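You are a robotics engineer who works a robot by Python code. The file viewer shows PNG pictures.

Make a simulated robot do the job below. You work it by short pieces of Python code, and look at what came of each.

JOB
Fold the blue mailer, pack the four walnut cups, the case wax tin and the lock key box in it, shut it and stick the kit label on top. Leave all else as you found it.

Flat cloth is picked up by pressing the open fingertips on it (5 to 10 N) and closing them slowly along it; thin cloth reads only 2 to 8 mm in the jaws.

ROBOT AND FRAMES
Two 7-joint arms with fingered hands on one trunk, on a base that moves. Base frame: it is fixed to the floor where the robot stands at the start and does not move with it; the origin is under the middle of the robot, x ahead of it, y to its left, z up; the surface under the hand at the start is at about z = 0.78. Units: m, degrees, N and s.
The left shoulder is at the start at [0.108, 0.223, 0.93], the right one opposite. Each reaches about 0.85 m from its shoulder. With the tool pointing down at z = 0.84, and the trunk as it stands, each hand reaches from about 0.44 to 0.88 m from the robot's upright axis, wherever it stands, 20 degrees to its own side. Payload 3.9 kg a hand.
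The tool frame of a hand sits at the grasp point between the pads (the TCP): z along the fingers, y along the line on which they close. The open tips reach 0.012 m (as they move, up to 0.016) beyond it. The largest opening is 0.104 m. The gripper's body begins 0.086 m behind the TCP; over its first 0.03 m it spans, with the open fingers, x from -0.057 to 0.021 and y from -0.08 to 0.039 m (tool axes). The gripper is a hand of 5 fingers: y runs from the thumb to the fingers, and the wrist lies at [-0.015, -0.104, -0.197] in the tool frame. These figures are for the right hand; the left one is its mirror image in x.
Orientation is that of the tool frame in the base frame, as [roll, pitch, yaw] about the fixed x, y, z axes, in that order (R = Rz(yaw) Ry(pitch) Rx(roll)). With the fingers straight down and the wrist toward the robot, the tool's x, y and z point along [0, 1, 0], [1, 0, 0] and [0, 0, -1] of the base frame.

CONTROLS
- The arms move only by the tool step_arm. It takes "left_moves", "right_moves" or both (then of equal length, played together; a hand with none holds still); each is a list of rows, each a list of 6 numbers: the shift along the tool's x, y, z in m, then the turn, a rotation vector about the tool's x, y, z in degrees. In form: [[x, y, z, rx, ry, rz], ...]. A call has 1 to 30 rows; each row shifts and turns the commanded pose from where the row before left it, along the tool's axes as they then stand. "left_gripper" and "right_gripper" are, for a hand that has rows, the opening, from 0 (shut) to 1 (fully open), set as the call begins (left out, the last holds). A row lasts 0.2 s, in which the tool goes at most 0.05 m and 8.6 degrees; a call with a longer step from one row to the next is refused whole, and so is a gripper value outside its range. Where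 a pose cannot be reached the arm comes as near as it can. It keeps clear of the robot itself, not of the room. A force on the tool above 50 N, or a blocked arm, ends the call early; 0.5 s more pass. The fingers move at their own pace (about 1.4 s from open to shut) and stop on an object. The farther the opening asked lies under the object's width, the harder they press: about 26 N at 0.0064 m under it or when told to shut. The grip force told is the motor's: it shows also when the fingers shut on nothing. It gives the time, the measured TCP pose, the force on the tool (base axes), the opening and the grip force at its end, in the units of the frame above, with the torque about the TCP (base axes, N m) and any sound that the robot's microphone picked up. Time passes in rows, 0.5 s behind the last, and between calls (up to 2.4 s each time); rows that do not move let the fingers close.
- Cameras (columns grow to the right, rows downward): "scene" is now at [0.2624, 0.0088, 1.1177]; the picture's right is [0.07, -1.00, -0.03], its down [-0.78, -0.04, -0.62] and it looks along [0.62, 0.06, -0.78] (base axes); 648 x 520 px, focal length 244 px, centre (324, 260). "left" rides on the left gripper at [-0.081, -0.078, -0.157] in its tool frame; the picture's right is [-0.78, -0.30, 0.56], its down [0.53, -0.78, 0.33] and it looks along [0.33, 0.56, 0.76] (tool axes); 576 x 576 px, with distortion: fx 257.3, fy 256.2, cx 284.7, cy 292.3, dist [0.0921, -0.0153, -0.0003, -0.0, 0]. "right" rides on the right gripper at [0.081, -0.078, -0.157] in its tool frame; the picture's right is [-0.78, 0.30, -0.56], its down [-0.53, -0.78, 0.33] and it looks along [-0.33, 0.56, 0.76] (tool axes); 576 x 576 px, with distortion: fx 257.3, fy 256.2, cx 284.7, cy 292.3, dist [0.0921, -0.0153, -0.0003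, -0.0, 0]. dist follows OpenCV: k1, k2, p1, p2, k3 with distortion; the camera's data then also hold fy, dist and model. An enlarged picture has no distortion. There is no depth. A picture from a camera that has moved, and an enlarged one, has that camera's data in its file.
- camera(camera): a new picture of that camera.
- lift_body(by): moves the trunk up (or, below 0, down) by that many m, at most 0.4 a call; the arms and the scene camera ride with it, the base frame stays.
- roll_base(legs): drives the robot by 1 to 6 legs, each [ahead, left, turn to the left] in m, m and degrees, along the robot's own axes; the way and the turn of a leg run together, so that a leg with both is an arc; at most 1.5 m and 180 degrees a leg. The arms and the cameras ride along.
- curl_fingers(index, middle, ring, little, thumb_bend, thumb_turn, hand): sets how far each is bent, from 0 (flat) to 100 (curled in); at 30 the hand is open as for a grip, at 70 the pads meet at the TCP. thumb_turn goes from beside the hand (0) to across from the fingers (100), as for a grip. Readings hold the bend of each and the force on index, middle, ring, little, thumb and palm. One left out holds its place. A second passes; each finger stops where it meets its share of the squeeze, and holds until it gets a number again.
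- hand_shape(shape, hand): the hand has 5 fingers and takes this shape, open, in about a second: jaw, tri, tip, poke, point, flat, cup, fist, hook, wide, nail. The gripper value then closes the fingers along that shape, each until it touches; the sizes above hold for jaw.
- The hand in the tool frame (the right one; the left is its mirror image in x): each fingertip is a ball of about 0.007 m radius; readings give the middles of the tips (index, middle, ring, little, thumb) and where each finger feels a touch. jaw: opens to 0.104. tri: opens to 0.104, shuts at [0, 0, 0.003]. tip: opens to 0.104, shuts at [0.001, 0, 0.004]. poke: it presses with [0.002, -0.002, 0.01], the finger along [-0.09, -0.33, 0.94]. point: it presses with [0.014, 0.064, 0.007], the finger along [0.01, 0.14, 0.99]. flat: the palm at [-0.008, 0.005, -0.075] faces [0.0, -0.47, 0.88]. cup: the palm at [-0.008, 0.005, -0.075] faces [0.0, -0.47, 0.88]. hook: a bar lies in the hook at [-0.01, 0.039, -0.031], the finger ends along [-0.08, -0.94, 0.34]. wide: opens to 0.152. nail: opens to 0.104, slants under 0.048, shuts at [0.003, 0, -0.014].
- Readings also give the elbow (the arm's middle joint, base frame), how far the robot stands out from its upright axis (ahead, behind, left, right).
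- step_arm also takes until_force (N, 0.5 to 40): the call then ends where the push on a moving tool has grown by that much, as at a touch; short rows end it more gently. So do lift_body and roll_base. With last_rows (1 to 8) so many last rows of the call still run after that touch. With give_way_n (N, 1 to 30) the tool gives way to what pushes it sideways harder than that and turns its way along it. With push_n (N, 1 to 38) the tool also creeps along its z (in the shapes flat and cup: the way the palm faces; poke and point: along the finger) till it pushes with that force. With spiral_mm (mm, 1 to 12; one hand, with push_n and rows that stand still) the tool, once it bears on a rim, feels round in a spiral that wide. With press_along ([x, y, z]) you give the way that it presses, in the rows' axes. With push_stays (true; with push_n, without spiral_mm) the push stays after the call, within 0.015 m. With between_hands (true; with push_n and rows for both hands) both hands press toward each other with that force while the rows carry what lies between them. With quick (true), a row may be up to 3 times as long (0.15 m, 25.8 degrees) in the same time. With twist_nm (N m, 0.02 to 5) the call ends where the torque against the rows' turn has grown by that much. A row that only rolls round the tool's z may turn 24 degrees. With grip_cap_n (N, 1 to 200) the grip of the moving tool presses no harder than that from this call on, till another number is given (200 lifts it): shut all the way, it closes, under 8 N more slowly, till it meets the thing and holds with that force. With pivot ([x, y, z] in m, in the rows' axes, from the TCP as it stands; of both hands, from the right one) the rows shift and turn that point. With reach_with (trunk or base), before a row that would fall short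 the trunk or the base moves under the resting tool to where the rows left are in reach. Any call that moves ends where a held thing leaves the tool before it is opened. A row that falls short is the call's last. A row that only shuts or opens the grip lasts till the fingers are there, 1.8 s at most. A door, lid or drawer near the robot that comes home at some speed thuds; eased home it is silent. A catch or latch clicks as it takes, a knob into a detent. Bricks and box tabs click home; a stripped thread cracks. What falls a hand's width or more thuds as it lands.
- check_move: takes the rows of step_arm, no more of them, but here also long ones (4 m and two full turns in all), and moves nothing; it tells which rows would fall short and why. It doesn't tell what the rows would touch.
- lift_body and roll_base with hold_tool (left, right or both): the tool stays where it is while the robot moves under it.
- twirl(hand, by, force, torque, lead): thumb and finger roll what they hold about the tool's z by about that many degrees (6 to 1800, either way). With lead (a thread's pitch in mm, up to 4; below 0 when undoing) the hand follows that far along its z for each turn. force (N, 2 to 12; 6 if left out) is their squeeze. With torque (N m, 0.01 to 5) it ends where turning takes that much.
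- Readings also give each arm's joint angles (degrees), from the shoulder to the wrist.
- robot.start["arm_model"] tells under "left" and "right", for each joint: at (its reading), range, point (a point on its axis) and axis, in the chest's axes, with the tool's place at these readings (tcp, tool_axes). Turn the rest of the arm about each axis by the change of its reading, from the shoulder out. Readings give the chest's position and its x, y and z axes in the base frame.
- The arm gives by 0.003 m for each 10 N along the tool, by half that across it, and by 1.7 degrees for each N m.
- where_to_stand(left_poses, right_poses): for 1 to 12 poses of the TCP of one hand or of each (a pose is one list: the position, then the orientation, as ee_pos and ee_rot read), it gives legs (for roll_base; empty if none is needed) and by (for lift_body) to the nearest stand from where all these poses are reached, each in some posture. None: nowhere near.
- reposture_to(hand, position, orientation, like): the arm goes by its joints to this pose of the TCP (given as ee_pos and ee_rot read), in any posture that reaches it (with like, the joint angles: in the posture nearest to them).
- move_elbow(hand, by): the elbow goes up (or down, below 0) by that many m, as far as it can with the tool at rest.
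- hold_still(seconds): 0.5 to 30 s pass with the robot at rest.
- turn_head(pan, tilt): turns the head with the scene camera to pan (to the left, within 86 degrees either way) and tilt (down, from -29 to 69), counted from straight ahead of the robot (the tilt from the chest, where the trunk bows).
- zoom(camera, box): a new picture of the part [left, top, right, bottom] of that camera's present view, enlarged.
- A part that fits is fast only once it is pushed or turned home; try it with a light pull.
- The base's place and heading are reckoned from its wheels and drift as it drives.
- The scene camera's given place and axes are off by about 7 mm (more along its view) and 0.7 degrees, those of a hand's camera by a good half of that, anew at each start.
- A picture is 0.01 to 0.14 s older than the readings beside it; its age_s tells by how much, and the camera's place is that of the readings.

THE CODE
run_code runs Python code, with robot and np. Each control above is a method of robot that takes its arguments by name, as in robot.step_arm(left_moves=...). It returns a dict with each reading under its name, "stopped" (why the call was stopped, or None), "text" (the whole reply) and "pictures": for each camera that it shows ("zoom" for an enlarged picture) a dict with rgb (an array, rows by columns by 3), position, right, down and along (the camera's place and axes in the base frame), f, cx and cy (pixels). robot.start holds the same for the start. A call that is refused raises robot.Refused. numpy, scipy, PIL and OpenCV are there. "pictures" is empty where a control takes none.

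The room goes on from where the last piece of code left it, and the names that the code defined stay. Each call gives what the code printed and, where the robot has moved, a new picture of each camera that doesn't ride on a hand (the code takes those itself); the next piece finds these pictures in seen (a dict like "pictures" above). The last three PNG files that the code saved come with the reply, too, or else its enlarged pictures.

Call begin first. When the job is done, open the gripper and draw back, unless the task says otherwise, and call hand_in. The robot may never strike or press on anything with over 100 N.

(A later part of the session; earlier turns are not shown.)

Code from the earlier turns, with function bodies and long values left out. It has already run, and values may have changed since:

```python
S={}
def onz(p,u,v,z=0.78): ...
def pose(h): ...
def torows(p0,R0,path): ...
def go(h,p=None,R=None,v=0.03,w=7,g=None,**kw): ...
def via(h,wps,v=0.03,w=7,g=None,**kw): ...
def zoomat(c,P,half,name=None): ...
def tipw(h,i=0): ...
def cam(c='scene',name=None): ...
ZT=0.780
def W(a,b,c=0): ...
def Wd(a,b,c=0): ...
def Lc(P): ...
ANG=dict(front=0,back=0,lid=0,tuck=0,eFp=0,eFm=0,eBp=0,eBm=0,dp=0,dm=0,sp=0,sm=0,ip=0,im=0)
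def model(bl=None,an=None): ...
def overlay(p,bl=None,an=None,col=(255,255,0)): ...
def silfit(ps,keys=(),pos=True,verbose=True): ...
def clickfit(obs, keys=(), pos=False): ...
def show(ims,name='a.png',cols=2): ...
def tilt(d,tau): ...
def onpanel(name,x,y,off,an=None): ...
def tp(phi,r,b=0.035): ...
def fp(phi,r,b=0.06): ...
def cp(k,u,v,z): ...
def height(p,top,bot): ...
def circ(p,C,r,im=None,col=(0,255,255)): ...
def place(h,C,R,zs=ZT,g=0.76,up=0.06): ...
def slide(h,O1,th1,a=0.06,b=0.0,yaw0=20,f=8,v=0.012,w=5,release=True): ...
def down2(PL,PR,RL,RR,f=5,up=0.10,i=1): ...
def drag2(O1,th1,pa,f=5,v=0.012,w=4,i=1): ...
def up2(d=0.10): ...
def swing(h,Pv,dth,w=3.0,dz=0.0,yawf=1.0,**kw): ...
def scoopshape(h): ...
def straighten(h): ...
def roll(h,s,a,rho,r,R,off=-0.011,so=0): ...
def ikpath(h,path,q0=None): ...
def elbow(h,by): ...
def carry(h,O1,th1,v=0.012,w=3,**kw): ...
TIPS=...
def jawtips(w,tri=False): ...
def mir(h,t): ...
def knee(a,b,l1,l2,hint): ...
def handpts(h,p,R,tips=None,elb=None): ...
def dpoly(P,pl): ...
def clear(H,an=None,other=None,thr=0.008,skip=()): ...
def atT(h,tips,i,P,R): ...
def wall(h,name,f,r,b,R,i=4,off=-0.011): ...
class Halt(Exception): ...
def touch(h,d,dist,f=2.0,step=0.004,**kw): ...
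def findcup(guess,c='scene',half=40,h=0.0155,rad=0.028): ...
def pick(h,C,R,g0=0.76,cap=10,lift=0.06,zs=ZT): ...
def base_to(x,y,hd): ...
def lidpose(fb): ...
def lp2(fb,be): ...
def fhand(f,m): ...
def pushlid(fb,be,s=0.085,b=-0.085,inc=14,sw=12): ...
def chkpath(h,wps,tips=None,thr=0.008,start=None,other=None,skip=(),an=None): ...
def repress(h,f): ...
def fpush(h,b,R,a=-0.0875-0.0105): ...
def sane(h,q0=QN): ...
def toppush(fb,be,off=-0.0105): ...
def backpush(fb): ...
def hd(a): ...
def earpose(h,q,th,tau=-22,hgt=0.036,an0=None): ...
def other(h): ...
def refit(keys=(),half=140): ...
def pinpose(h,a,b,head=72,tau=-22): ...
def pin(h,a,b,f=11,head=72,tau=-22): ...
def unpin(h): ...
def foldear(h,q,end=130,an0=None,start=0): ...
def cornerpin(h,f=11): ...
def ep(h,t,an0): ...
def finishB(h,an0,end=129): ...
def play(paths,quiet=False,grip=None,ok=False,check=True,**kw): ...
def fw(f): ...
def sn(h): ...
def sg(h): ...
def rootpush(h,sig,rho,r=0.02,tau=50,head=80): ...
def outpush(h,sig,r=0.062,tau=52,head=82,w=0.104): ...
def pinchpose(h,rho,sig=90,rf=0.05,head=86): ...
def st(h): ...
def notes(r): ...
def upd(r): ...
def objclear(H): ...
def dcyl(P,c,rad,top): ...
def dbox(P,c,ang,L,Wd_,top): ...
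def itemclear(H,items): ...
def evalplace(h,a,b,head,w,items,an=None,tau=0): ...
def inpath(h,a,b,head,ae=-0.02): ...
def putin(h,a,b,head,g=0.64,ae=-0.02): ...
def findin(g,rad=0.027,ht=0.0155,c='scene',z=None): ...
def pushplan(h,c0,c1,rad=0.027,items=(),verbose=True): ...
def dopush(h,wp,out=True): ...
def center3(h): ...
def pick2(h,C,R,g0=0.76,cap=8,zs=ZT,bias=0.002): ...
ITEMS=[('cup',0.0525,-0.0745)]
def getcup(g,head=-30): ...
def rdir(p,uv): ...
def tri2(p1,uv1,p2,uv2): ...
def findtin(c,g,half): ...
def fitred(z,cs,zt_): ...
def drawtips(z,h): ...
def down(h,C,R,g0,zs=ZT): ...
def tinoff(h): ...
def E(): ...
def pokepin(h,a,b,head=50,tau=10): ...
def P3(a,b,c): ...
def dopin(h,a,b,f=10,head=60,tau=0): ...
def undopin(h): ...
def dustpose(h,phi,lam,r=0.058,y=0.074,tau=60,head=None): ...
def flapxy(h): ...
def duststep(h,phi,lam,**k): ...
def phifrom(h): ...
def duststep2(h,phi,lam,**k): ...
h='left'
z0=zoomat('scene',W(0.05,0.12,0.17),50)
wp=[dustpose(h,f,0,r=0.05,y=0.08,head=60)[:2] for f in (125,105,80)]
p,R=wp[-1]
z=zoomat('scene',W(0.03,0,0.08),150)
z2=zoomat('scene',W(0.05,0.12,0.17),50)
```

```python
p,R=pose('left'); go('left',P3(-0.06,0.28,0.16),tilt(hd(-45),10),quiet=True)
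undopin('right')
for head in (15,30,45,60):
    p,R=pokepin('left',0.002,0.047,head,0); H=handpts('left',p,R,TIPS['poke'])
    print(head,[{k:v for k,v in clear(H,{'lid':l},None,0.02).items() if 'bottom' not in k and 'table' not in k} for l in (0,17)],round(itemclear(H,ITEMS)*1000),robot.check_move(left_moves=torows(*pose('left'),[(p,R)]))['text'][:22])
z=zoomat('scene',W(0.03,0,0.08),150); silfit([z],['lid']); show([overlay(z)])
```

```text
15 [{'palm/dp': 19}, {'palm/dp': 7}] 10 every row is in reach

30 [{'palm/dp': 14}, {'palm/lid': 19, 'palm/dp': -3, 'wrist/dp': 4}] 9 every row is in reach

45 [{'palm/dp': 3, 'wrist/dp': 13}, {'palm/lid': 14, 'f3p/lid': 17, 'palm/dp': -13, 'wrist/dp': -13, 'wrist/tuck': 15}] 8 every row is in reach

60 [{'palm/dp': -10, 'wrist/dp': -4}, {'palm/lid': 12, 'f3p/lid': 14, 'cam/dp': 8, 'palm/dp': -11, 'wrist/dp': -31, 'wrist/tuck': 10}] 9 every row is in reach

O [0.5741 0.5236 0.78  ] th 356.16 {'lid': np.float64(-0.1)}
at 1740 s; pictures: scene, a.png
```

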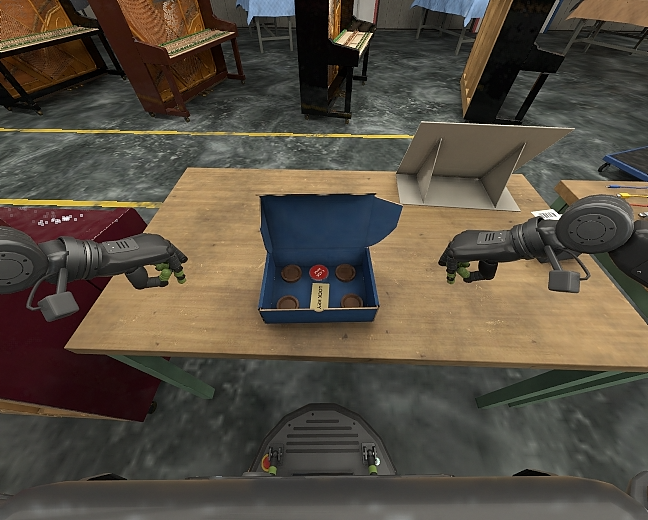

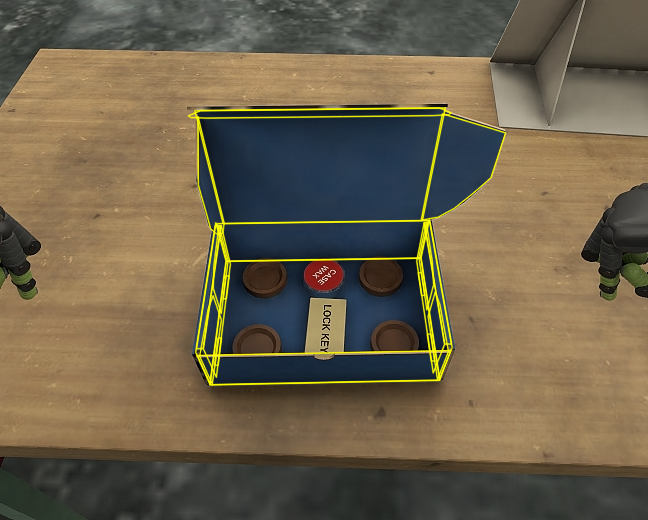

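```python
h='left'
p,R=pokepin(h,0.0,0.044,12,0); R2=tilt(hd(-40),0)
wp=[(P3(-0.07,0.16,0.125),R2),(P3(-0.04,0.05,0.11),tilt(hd(-30),0)),(P3(-0.015,0.042,0.07),tilt(hd(-18),0)),(p+[0,0,0.03],R),(p+[0,0,0.007],R)]
print(chkpath(h,wp,tips=TIPS['poke'],thr=0.012,skip=[('f0d','bottom'),('f0d','table')]),clear(handpts(h,p,R,TIPS['poke']),{'lid':16},None,0.015))
WPL=wp
via(h,wp[:3],quiet=True); via(h,wp[3:],v=0.01,quiet=True,until_force=5); touch(h,[0,0,-1],0.015,2.0,0.002,quiet=True); repress(h,12); print(np.round(Lc(tipw(h,0)),4),S[h+'_finger forces'],S['left_joint angles'])
h='right'
p,R,an=dustpose(h,0,0,tau=55)
wp=[(p+Wd(-0.06,-0.12,0.0),R),(p+Wd(0.02,-0.07,0.0),R),(p+Wd(0.018,0.0,0.0),R)]
print(chkpath(h,wp,tips=TIPS['poke'],thr=0.008))
via(h,wp[:2],quiet=True); via(h,wp[2:],v=0.012,until_force=5,quiet=True)
z=zoomat('scene',W(0.03,0,0.08),150); show([overlay(z),overlay(cam('right'))]); print(S['right_joint angles'])
```

```text
{'palm/dp': 11} {'f0d/bottom': -1, 'palm/dp': 12, 'f0d/table': 2}
left t=1747.7 pos=[0.5741, 0.5695, 0.7935] err=[-0.4  0.3  8.1]mm 0.0deg F=[-0.3, -0.3, -0.7] w=0.0 ff=[0.2, 0.1, 0.0, 0.0, 0.0, 0.0] touch=None
  NOTE: ["stopped in row 5 (left hand): the force on the tool changed by as much as was asked; the commanded pose now lies on the row's line, as far along as the tool got"]
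[1.4, 3.3, 11.9]
[-0.0018  0.0421  0.0105] [11.9, 0.0, 0.0, 0.0, 0.0, 0.0] [38.9, 25.2, -55.4, 116.0, 15.8, -87.7, 50.6]
{}
[59.1, 30.6, -37.2, 44.1, 138.6, -91.0, -91.0]
at 1756 s; pictures: scene, a.png
```

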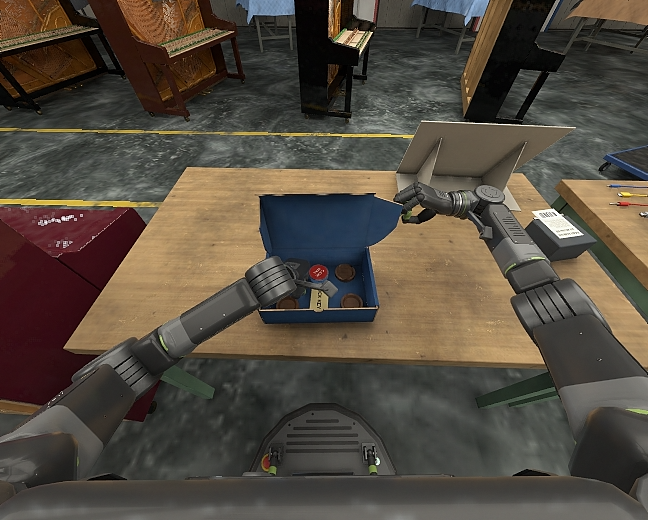

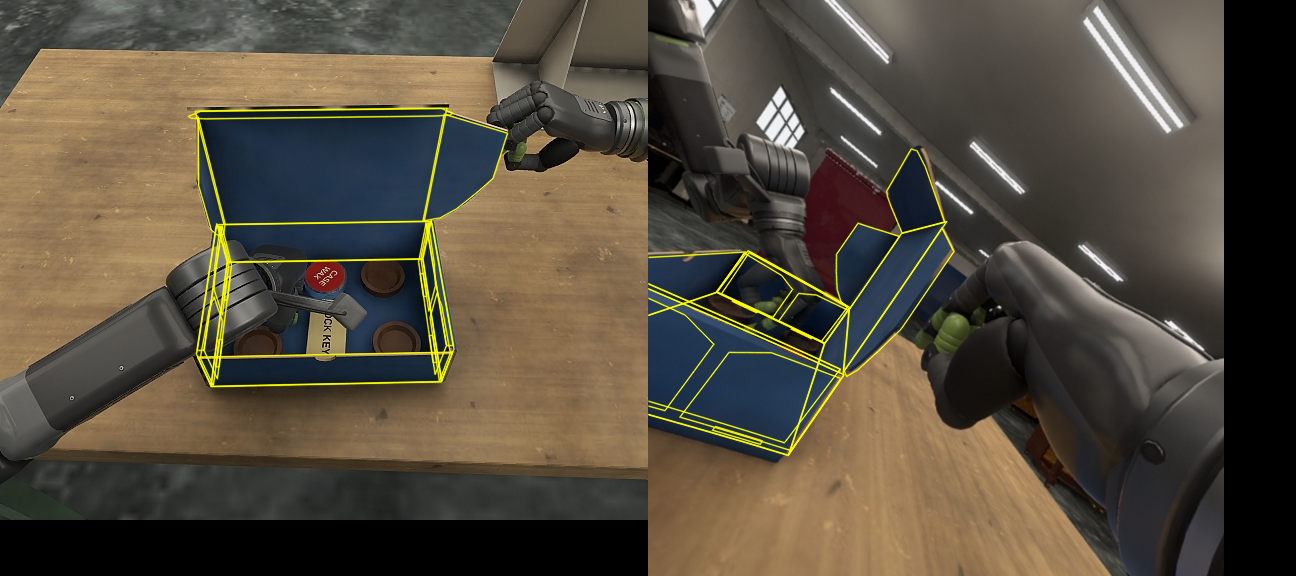

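```python
h='right'
p,R,an=dustpose(h,0,0,tau=55); go(h,p+Wd(0.003,0,0),R,v=0.01,quiet=True)
z=duststep(h,20,10); z=duststep(h,36,ANG['lid']+2); z=duststep(h,52,ANG['lid'])
z0=overlay(z)
for phi,r in ((68,0.054),(84,0.051),(100,0.05),(115,0.05),(130,0.05)):
    z=duststep2(h,phi,max(ANG['lid']-3,-0.5),r=r,y=0.08)
show([z0,overlay(z),z,cam('right')])
```

```text
O [0.5741 0.5236 0.78  ] th 356.16 {'lid': np.float64(9.2), 'dm': np.float64(18.0)}
   20 [ 0.0611  0.0743 -0.0084] [1.4, 0.1, 0.0, 0.1, 0.0, 0.0] [1.8, -0.7, 0.5]
O [0.5741 0.5236 0.78  ] th 356.16 {'lid': np.float64(13.1), 'dm': np.float64(33.2)}
   36 [ 0.0605  0.0753 -0.0063] [3.1, 0.1, 0.0, 0.0, 0.0, 0.0] [2.5, -3.5, 0.2]
O [0.5741 0.5236 0.78  ] th 356.16 {'lid': np.float64(12.7), 'dm': np.float64(51.5)}
   52 [ 0.0575  0.0739 -0.0079] [3.0, 0.0, 0.0, 0.0, 0.0, 0.1] [1.7, -3.5, 1.0]
   68 lid 7.3 phi 68.1 [ 0.0569  0.0772 -0.009 ] [2.1, 0.0, 0.1, 0.0, 0.1, 0.0] [1.2, -2.1, -1.2]
   84 lid 1.9 phi 86.9 [ 0.0537  0.0787 -0.009 ] [2.5, 0.0, 0.1, 0.1, 0.0, 0.0] [0.7, -2.6, -1.5]
   100 lid -1.7 phi 97.3 [ 0.0531  0.0784 -0.009 ] [2.3, 0.0, 0.1, 0.1, 0.0, 0.0] [-1.8, -1.8, -1.5]
   115 lid -0.5 phi 116.1 [ 0.0486  0.0807 -0.009 ] [2.3, 0.1, 0.0, 0.1, 0.1, 0.0] [-0.4, -2.7, -0.7]
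   130 lid -2.1 phi 127.3 [ 0.0514  0.0818 -0.009 ] [3.6, 0.1, 0.0, 0.0, 0.1, 0.0] [-2.4, -2.7, 0.4]
at 1767 s; pictures: scene, a.png
```

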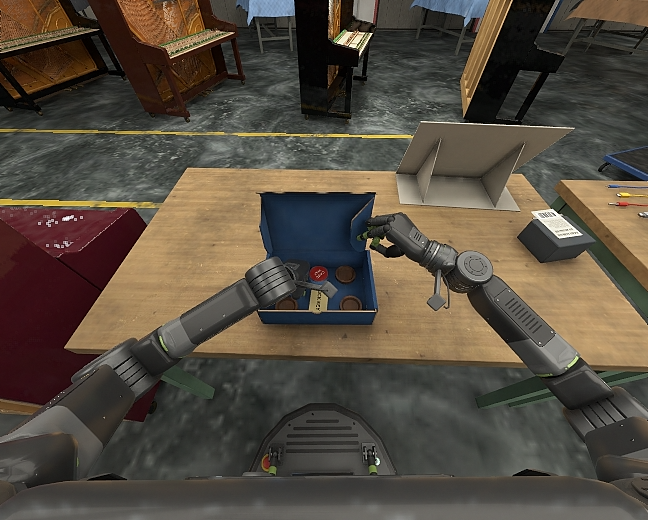

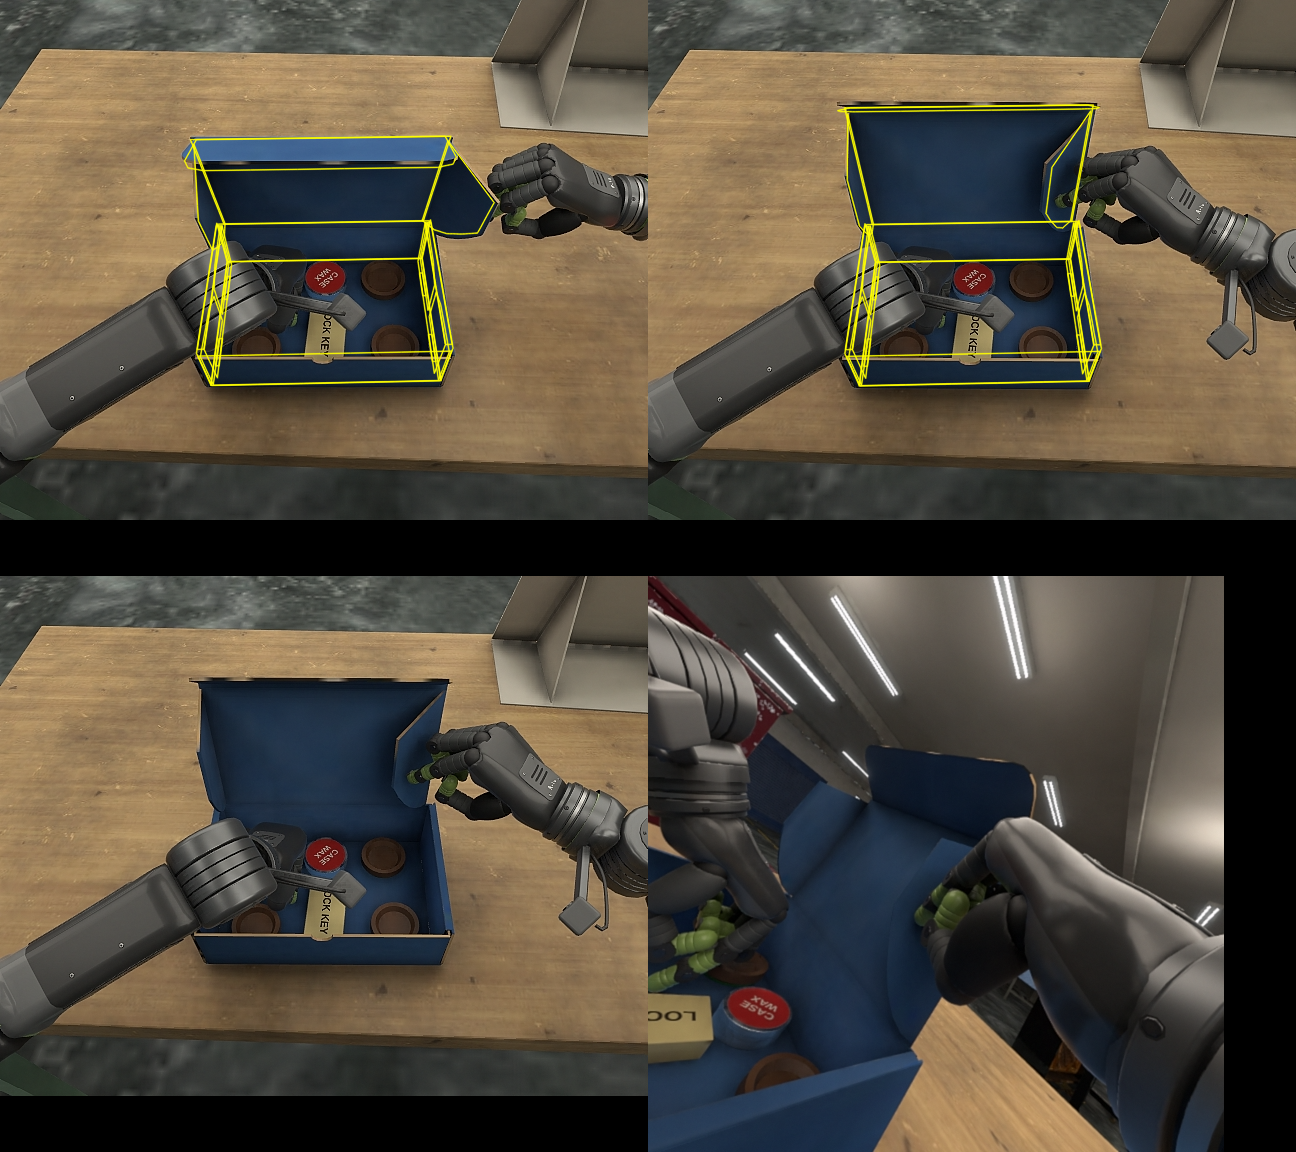

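```python
h='right'
wp=[dustpose(h,f,0,r=0.05,y=0.08,head=62)[:2] for f in (110,90,70)]; p,R=wp[-1]
via(h,wp+[(p+Wd(-0.01,-0.03,0),R)],v=0.01,quiet=True)
ANG['dm']=85; ANG['lid']=0
z=zoomat('scene',W(0.03,0,0.08),150); silfit([z],['lid','dm'])
z2=zoomat('scene',W(0.05,-0.12,0.17),50)
show([overlay(z),z2,overlay(z2)],cols=3)
```

```text
O [0.5692 0.5237 0.78  ] th 354.84 {'lid': np.float64(1.8), 'dm': np.float64(92.0)}
at 1770 s; pictures: scene, a.png
```

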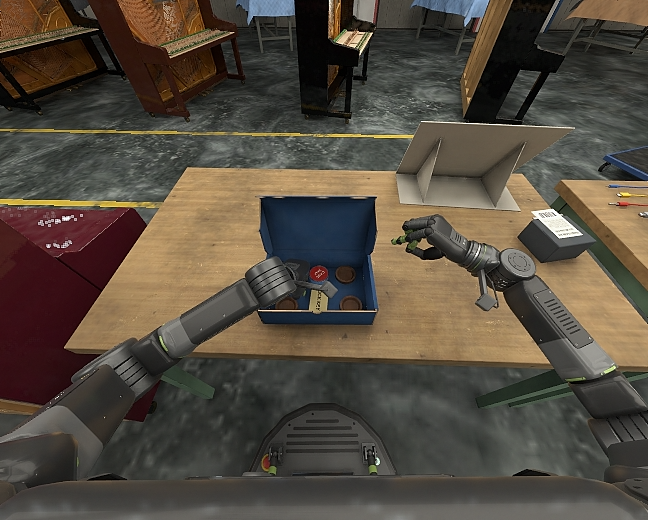

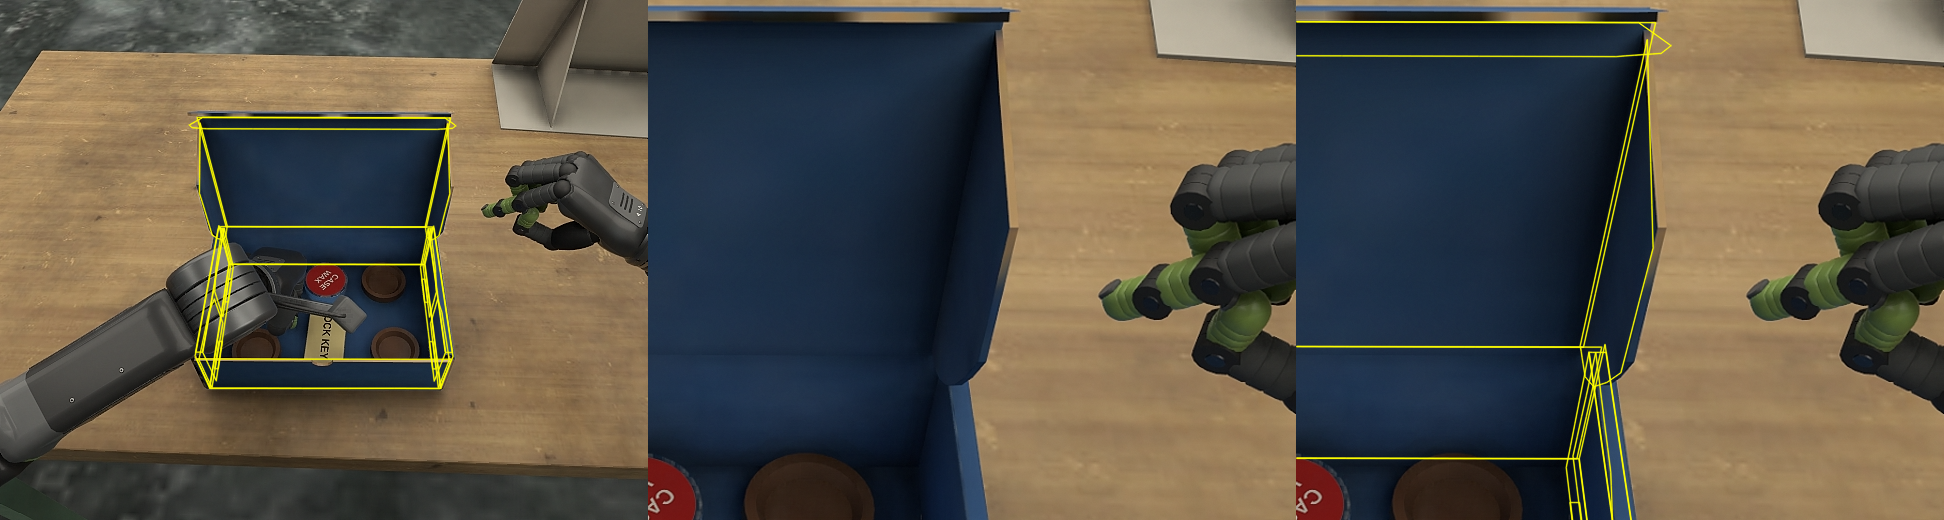

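```python
def flapang(z,corner,hinge,s):
    A=Lc(onz(z,*corner,ZT+0.0785+0.136)); B=Lc(onz(z,*hinge,ZT+0.0785+0.161)); d=A-B
    print(np.round(A,4),np.round(B,4),round(np.hypot(d[0],d[1]),4)); return np.degrees(np.arctan2(-d[0],s*d[1]))
print(flapang(z2,(366,229),(351,32),-1))
z3=zoomat('scene',W(0.05,0.12,0.17),50); show([z3])
```

```text
[ 0.0213 -0.1224  0.2145] [ 0.0879 -0.122   0.2395] 0.0667
89.69931651993288
at 1770 s; pictures: a.png
```

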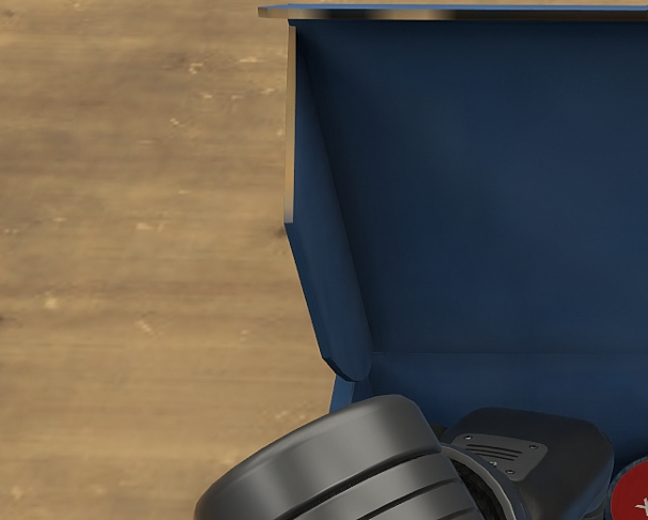

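```python
print(flapang(z3,(289,222),(292,27),1))
h='right'; ANG['lid']=0; ANG['dm']=90
wp=[dustpose(h,f,0,r=0.05,y=0.08)[:2] for f in (80,100,115,130)]+[dustpose(h,141,-1.5,r=0.05,y=0.08,head=50)[:2]]
via(h,wp,v=0.008,until_force=7,quiet=True); ANG['lid']=-1.5; print(phifrom(h),S[h+'_finger forces'])
wp=[dustpose(h,f,0,r=0.05,y=0.08,head=60)[:2] for f in (125,105,80)]; p,R=wp[-1]
via(h,wp+[(p+Wd(-0.01,-0.03,0),R)],v=0.01,quiet=True)
ANG['dm']=94; ANG['lid']=0
z2=zoomat('scene',W(0.05,-0.12,0.17),50)
show([z2])
```

```text
[0.0236 0.1187 0.2145] [0.0895 0.1232 0.2395] 0.0661
93.991114065804
138.97004412197492 [2.4, 0.0, 0.0, 0.1, 0.0, 0.0]
at 1777 s; pictures: scene, a.png
```

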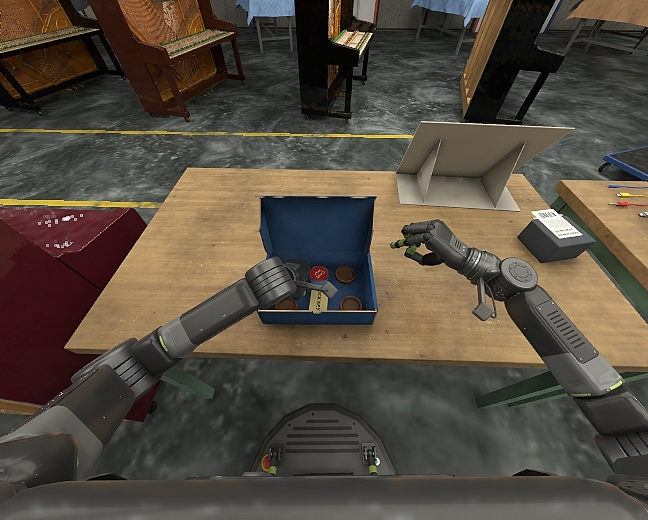

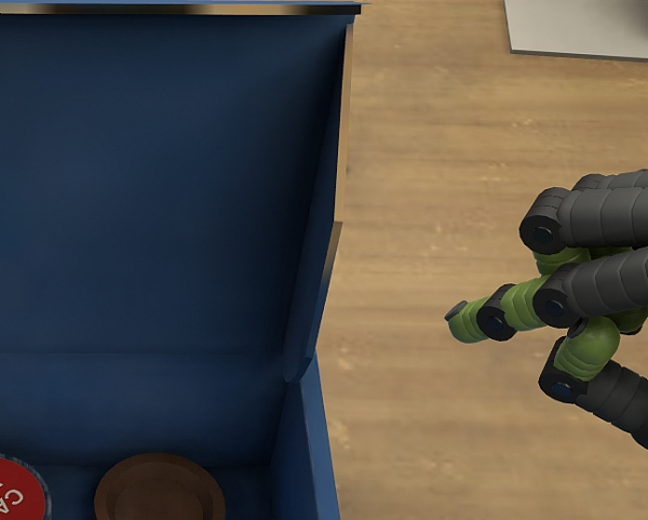

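```python
print(flapang(z2,(339,223),(350,25),-1)); ANG['dm']=96
h='left'; p,R=pose(h); via(h,[(p+[0,0,0.03],R)]+WPL[2::-1]+[(P3(-0.06,0.29,0.16),tilt(hd(-45),10))],v=0.02,quiet=True)
go('right',P3(-0.04,-0.27,0.17),tilt(hd(55),30),quiet=True)
z=zoomat('scene',W(0.03,0,0.08),150); silfit([z],['lid','tuck']); l=cam('left'); r=cam('right')
show([overlay(z),z,overlay(l),overlay(r)])
print(TIPS['scoop'])
```

```text
[ 0.0227 -0.1141  0.2145] [ 0.0893 -0.1219  0.2395] 0.0671
96.74943143862629
O [0.5687 0.5252 0.78  ] th 354.5 {'lid': np.float64(0.8), 'tuck': np.float64(53.5)}
[[0.012, 0.0965, -0.0244], [-0.0105, 0.106, -0.0193], [-0.033, 0.098, -0.024], [-0.054, 0.076, -0.037], [0.001, -0.031, -0.015]]
at 1784 s; pictures: scene, a.png
```

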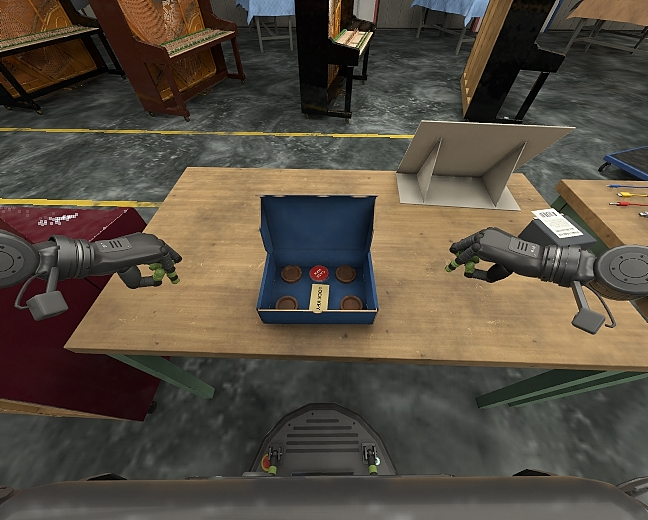

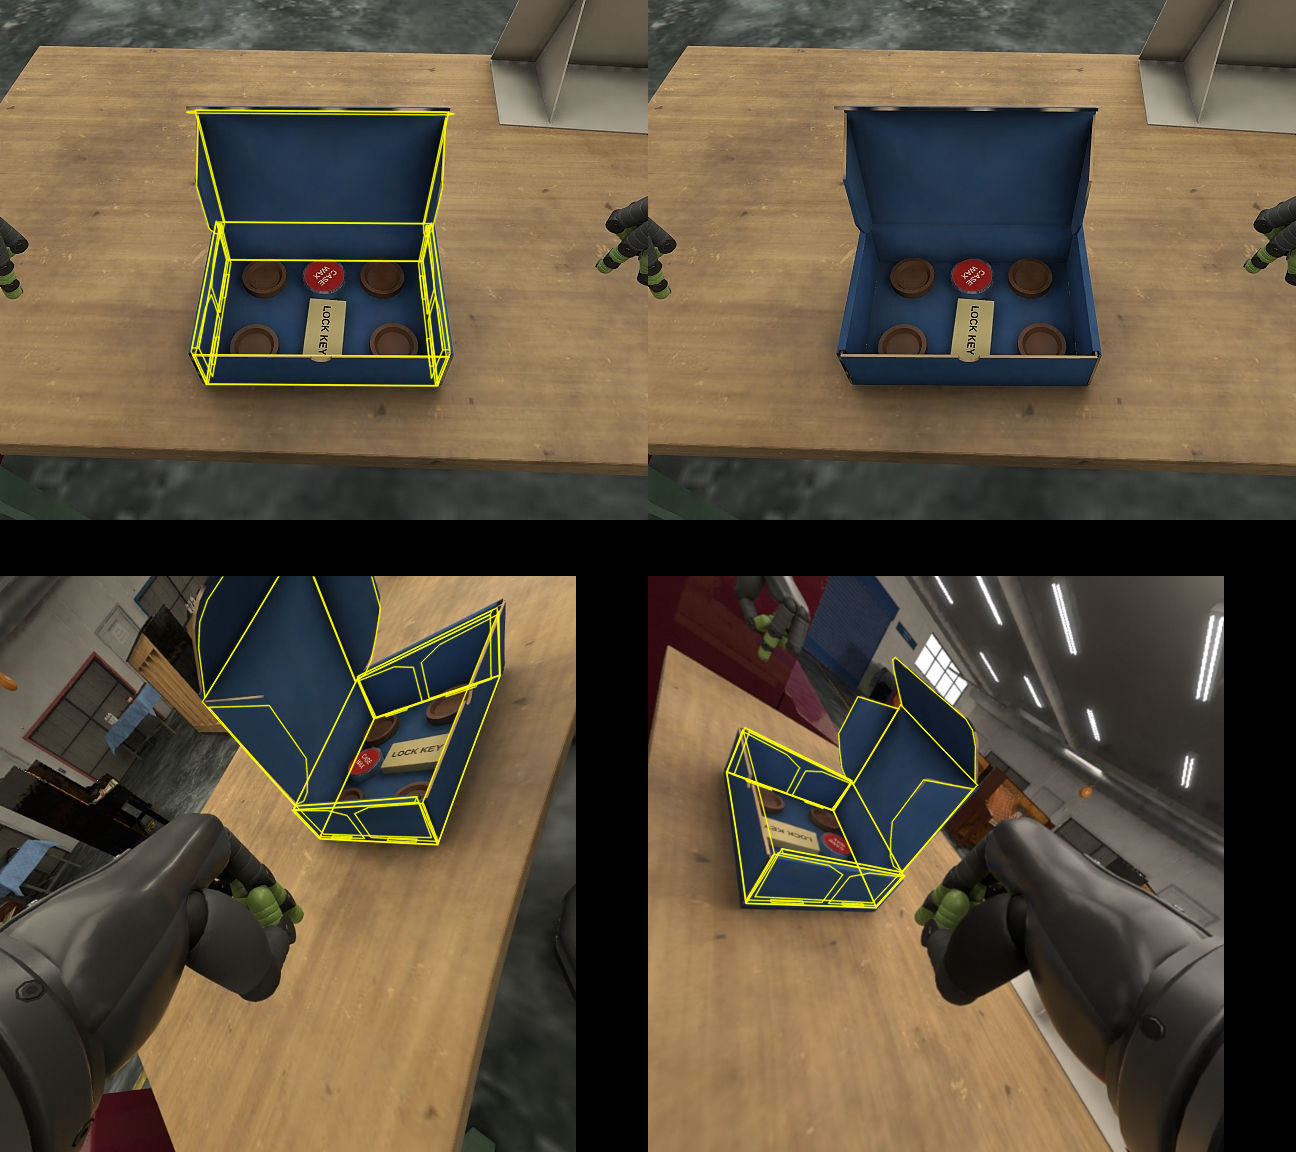

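```python
def tuckpose(h,lam,psi,r,b,head,tau,off=-0.0092):
    an={'lid':lam,'tuck':psi}; R=tilt(hd(-sg(h)*head),tau)
    return atT(h,TIPS['poke'],0,onpanel('tuck',r,b,off,an),R),R,an
h='right'
for head,tau in ((75,35),(60,30),(80,45)):
    wp=[];print(head,tau)
    for lam in (0,15,30,45,60,70):
        p,R,an=tuckpose(h,lam,54+min(lam,15)*0.4,0.02,-0.02,head,tau); wp.append((p,R))
        print(' ',lam,np.round(Lc(p),3),clear(handpts(h,p,R,TIPS['poke']),an,None,0.008))
    pre=[(P3(-0.02,-0.2,0.27),wp[0][1]),(wp[0][0]+[0,0,0.045],wp[0][1])]
    print(robot.check_move(right_moves=torows(*pose(h),pre+wp))['text'][:200].split('\n')[0])
```

```text
75 35
  0 [ 0.078 -0.022  0.27 ] {'th0/tuck': 4, 'thd/tuck': -1, 'f0d/tuck': -2, 'th1/tuck': -3}
  15 [ 0.028 -0.022  0.259] {'thd/tuck': 4, 'f0d/tuck': -2, 'th1/tuck': 2}
  30 [-0.015 -0.022  0.238] {'thd/tuck': 7, 'f0d/tuck': -2, 'th1/tuck': 5}
  45 [-0.052 -0.022  0.205] {'f0d/tuck': -2, 'th1/tuck': 7}
  60 [-0.079 -0.022  0.165] {'f0d/tuck': -2}
  70 [-0.09  -0.022  0.135] {'f0d/tuck': -2}
every row is in reach
60 30
  0 [ 0.078 -0.023  0.27 ] {'th0/tuck': 1, 'thd/tuck': -3, 'f0d/tuck': -2, 'th1/tuck': -5}
  15 [ 0.028 -0.023  0.259] {'thd/tuck': 5, 'f0d/tuck': -2, 'th1/tuck': 3}
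  30 [-0.016 -0.023  0.238] {'f0d/tuck': -2, 'th1/tuck': 7}
  45 [-0.052 -0.023  0.206] {'f0d/tuck': -2}
  60 [-0.079 -0.023  0.165] {'f0d/tuck': -2}
  70 [-0.091 -0.023  0.135] {'f0d/tuck': -2}
every row is in reach
80 45
  0 [ 0.078 -0.023  0.27 ] {'th0/tuck': -2, 'thd/tuck': -4, 'f0d/tuck': -2, 'th1/tuck': -6}
  15 [ 0.029 -0.023  0.259] {'th0/tuck': 5, 'thd/tuck': 0, 'f0d/tuck': -2, 'th1/tuck': -3}
  30 [-0.015 -0.023  0.237] {'thd/tuck': 2, 'f0d/tuck': -2, 'th1/tuck': 0}
  45 [-0.051 -0.023  0.205] {'thd/tuck': 4, 'f0d/tuck': -2, 'th1/tuck': 2}
  60 [-0.078 -0.023  0.164] {'thd/tuck': 6, 'f0d/tuck': -2, 'th1/tuck': 4}
  70 [-0.09  -0.023  0.134] {'thd/tuck': 7, 'f0d/tuck': -2, 'th1/tuck': 4}
every row is in reach
at 1784 s; pictures: scene
```

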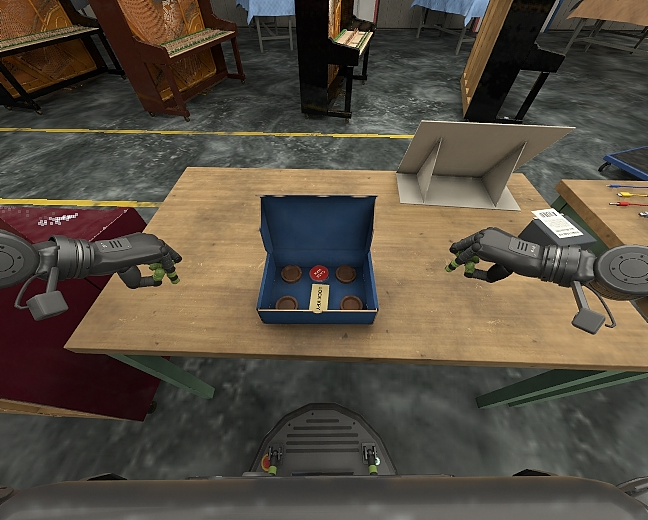

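```python
h='right'
def A(lam): return tuckpose(h,lam,54+min(lam,15)*0.45,0.024,-0.015,75,np.interp(lam,[0,30],[15,25]))
p,R,an=A(0)
pre=[(P3(-0.02,-0.22,0.29),R),(p+Wd(0.0,-0.13,0.05),R),(p+[0,0,0.04],R),(p+Wd(0.004,0,0.008),R)]
print(chkpath(h,pre,tips=TIPS['poke'],thr=0.008),[clear(handpts(h,*A(l)[:2],TIPS['poke']),A(l)[2],None,0.006) for l in (0,15,30)])
via(h,pre[:3],quiet=True); via(h,pre[3:],v=0.01,quiet=True,until_force=5)
via(h,[A(l)[:2] for l in (0,5,10,15,20,25,30)],v=0.008,until_force=7); print(S[h+'_finger forces'],S['right_joint angles'])
ANG['lid']=29;ANG['tuck']=60
z=zoomat('scene',W(0.0,0,0.1),150); l=cam('left')
show([overlay(z),overlay(l),z,l])
```

```text
{} [{'f0d/tuck': -2, 'th1/tuck': 5}, {'f0d/tuck': -2}, {'f0d/tuck': -2}]
right t=1795.5 pos=[0.5484, 0.5088, 1.0185] err=[ 0.3 -1.4  1. ]mm 0.3deg F=[0.1, 0.4, 1.9] w=0.0 ff=[1.9, 0.1, 0.0, 0.0, 0.0, 0.1] touch=[[0.0035, 0.003, 0.0104], None, None, None, None]
[1.9, 0.1, 0.0, 0.0, 0.0, 0.1] [-61.0, 133.6, 62.4, 119.0, 129.5, -13.8, -31.2]
at 1795 s; pictures: scene, a.png
```

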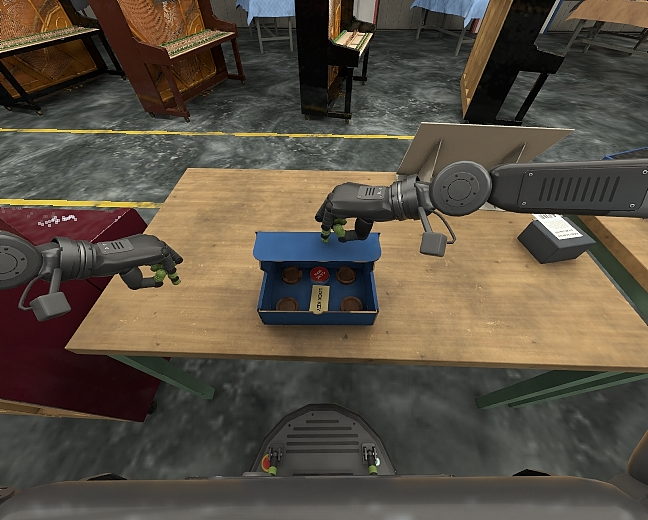

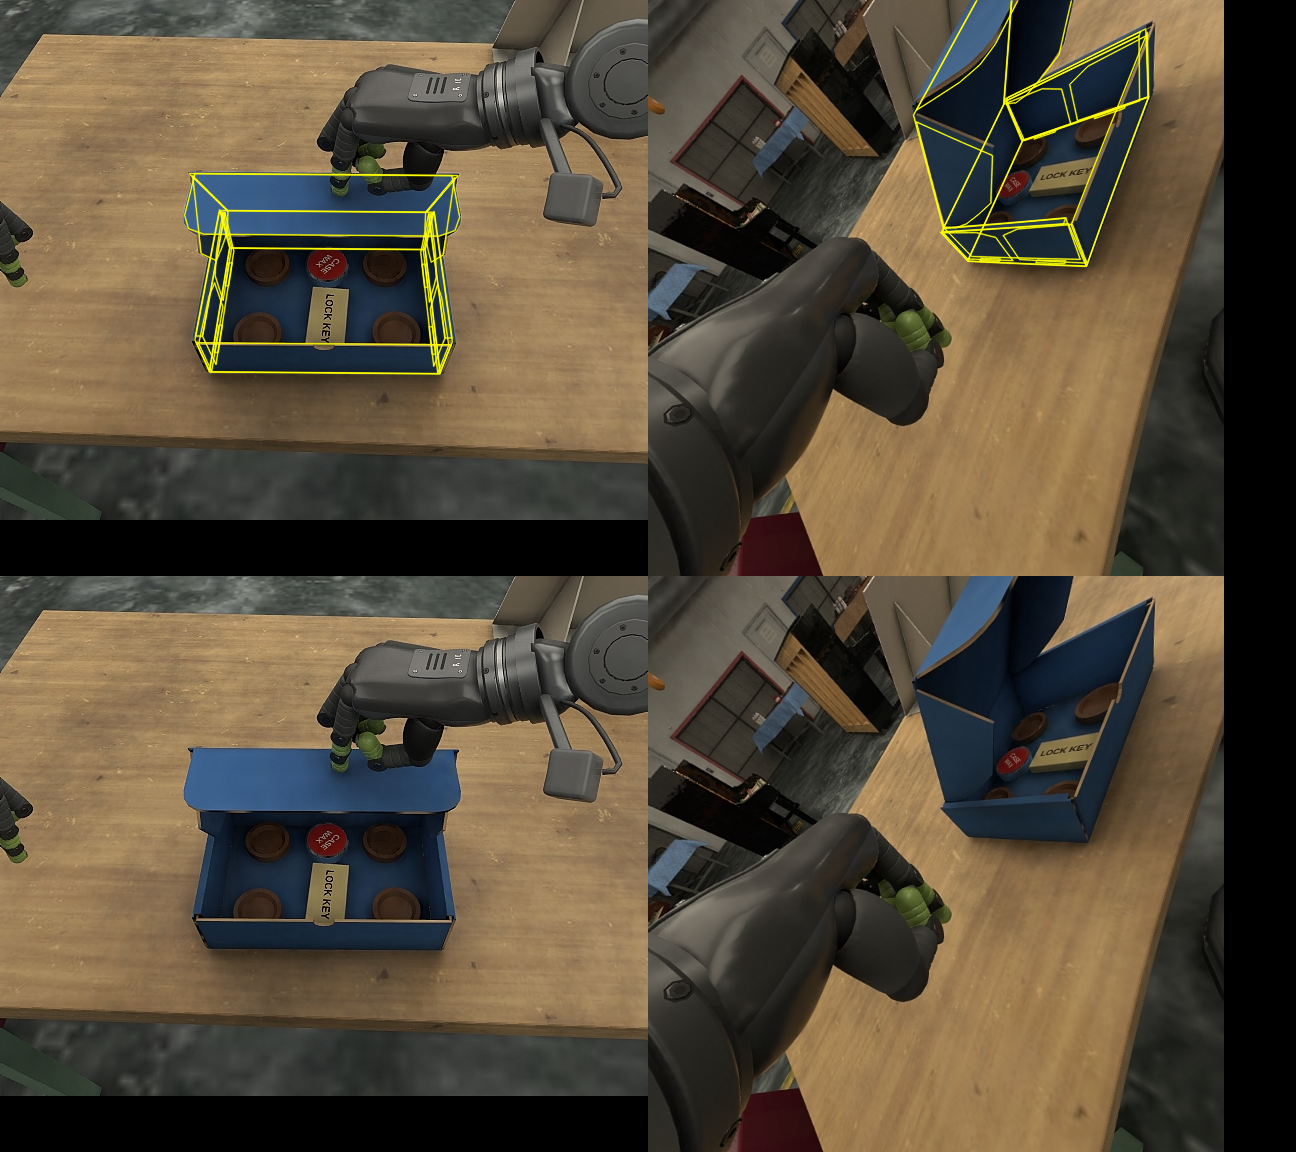

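```python
h='right'
via(h,[A(l)[:2] for l in (35,40,45,50)],v=0.008,until_force=7); print(S[h+'_finger forces'],S['right_joint angles'])
z0=zoomat('scene',W(0.0,0,0.1),110)
if S[h+'_finger forces'][0]<4.5:
    via(h,[A(l)[:2] for l in (55,60,66)],v=0.008,until_force=7); print(S[h+'_finger forces'],S['right_joint angles'])
ANG['lid']=65;ANG['tuck']=61
z=zoomat('scene',W(0.0,0,0.1),110); l=zoomat('left',W(0,0.1,0.09),130)
show([z0,overlay(z),overlay(l),l])
```

```text
right t=1798.6 pos=[0.4997, 0.5154, 0.9708] err=[-2.3  0.8 -0.5]mm 0.2deg F=[-0.5, -0.4, 2.1] w=0.0 ff=[2.2, 0.0, 0.0, 0.1, 0.0, 0.0] touch=[[-0.0032, 0.0032, 0.0093], None, None, None, None]
[2.2, 0.0, 0.0, 0.1, 0.0, 0.0] [-54.9, 137.6, 45.9, 128.8, 124.1, 3.2, -27.6]
right t=1801.2 pos=[0.4783, 0.5156, 0.9247] err=[-0.  -1.3  0.2]mm 0.5deg F=[-0.9, 0.4, 0.9] w=0.0 ff=[1.4, 0.0, 0.0, 0.0, 0.1, 0.0] touch=[[-0.0032, 0.0021, 0.01], None, None, None, None]
[1.4, 0.0, 0.0, 0.0, 0.1, 0.0] [-55.4, 142.6, 37.0, 132.2, 127.1, 14.7, -34.0]
at 1801 s; pictures: scene, a.png
```

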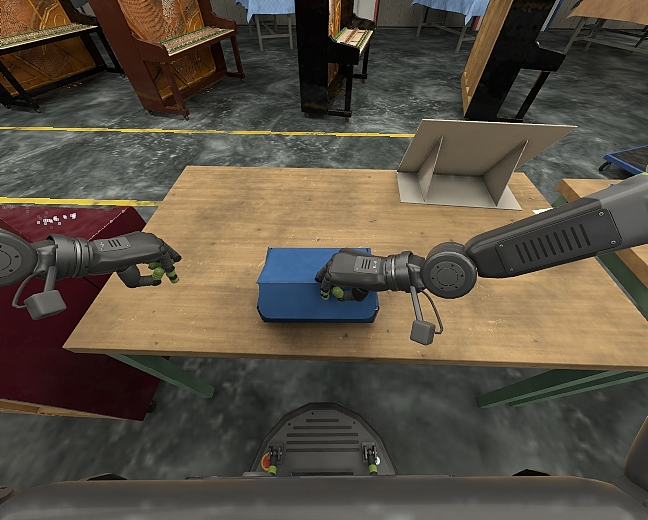

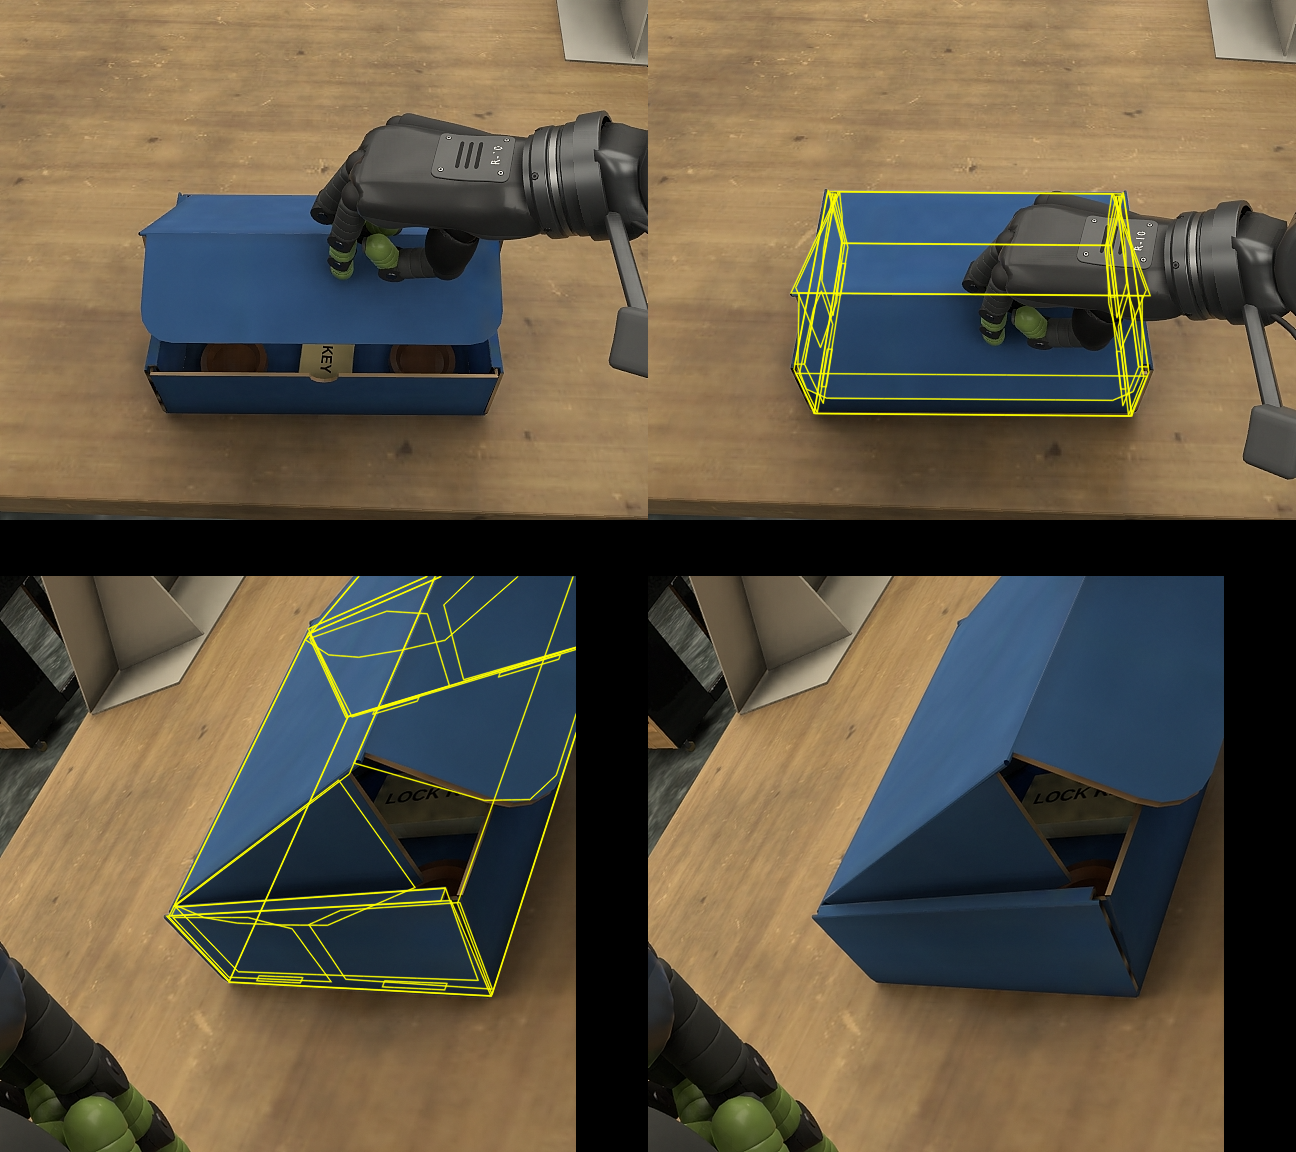

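```python
h='right'
wp=[A(l)[:2] for l in (58,50,42,35)]; p,R=wp[-1]
via(h,wp+[(p+[0,0,0.02],R),(p+Wd(0,-0.2,0.02),R)],v=0.012,quiet=True)
go(h,P3(-0.02,-0.30,0.18),tilt(hd(55),25),quiet=True)
sane('right')
ANG['lid']=42;ANG['tuck']=55
z=zoomat('scene',W(0.0,0,0.1),120); l=zoomat('left',W(0,0.1,0.12),170); silfit([z,l],['lid','tuck'],pos=False)
show([overlay(z),overlay(l)]); print(S['right_joint angles'])
```

```text
right [-54.9, 88.1, 51.2, 115.5, 135.6, -35.8, -59.0]
ik [ 59.  91. -64. 115. 138. -35. -61.] 0.0 0.0
right [0.5209, 0.2286, 0.9601] [154.8, -0.1, 139.9] [-55.3, 88.8, 49.8, 114.9, 137.1, -34.9, -61.1] None
O [0.5687 0.5252 0.78  ] th 354.5 {'lid': np.float64(40.2), 'tuck': np.float64(60.1)}
[-55.3, 88.8, 49.8, 114.9, 137.1, -34.9, -61.1]
at 1814 s; pictures: scene, a.png
```

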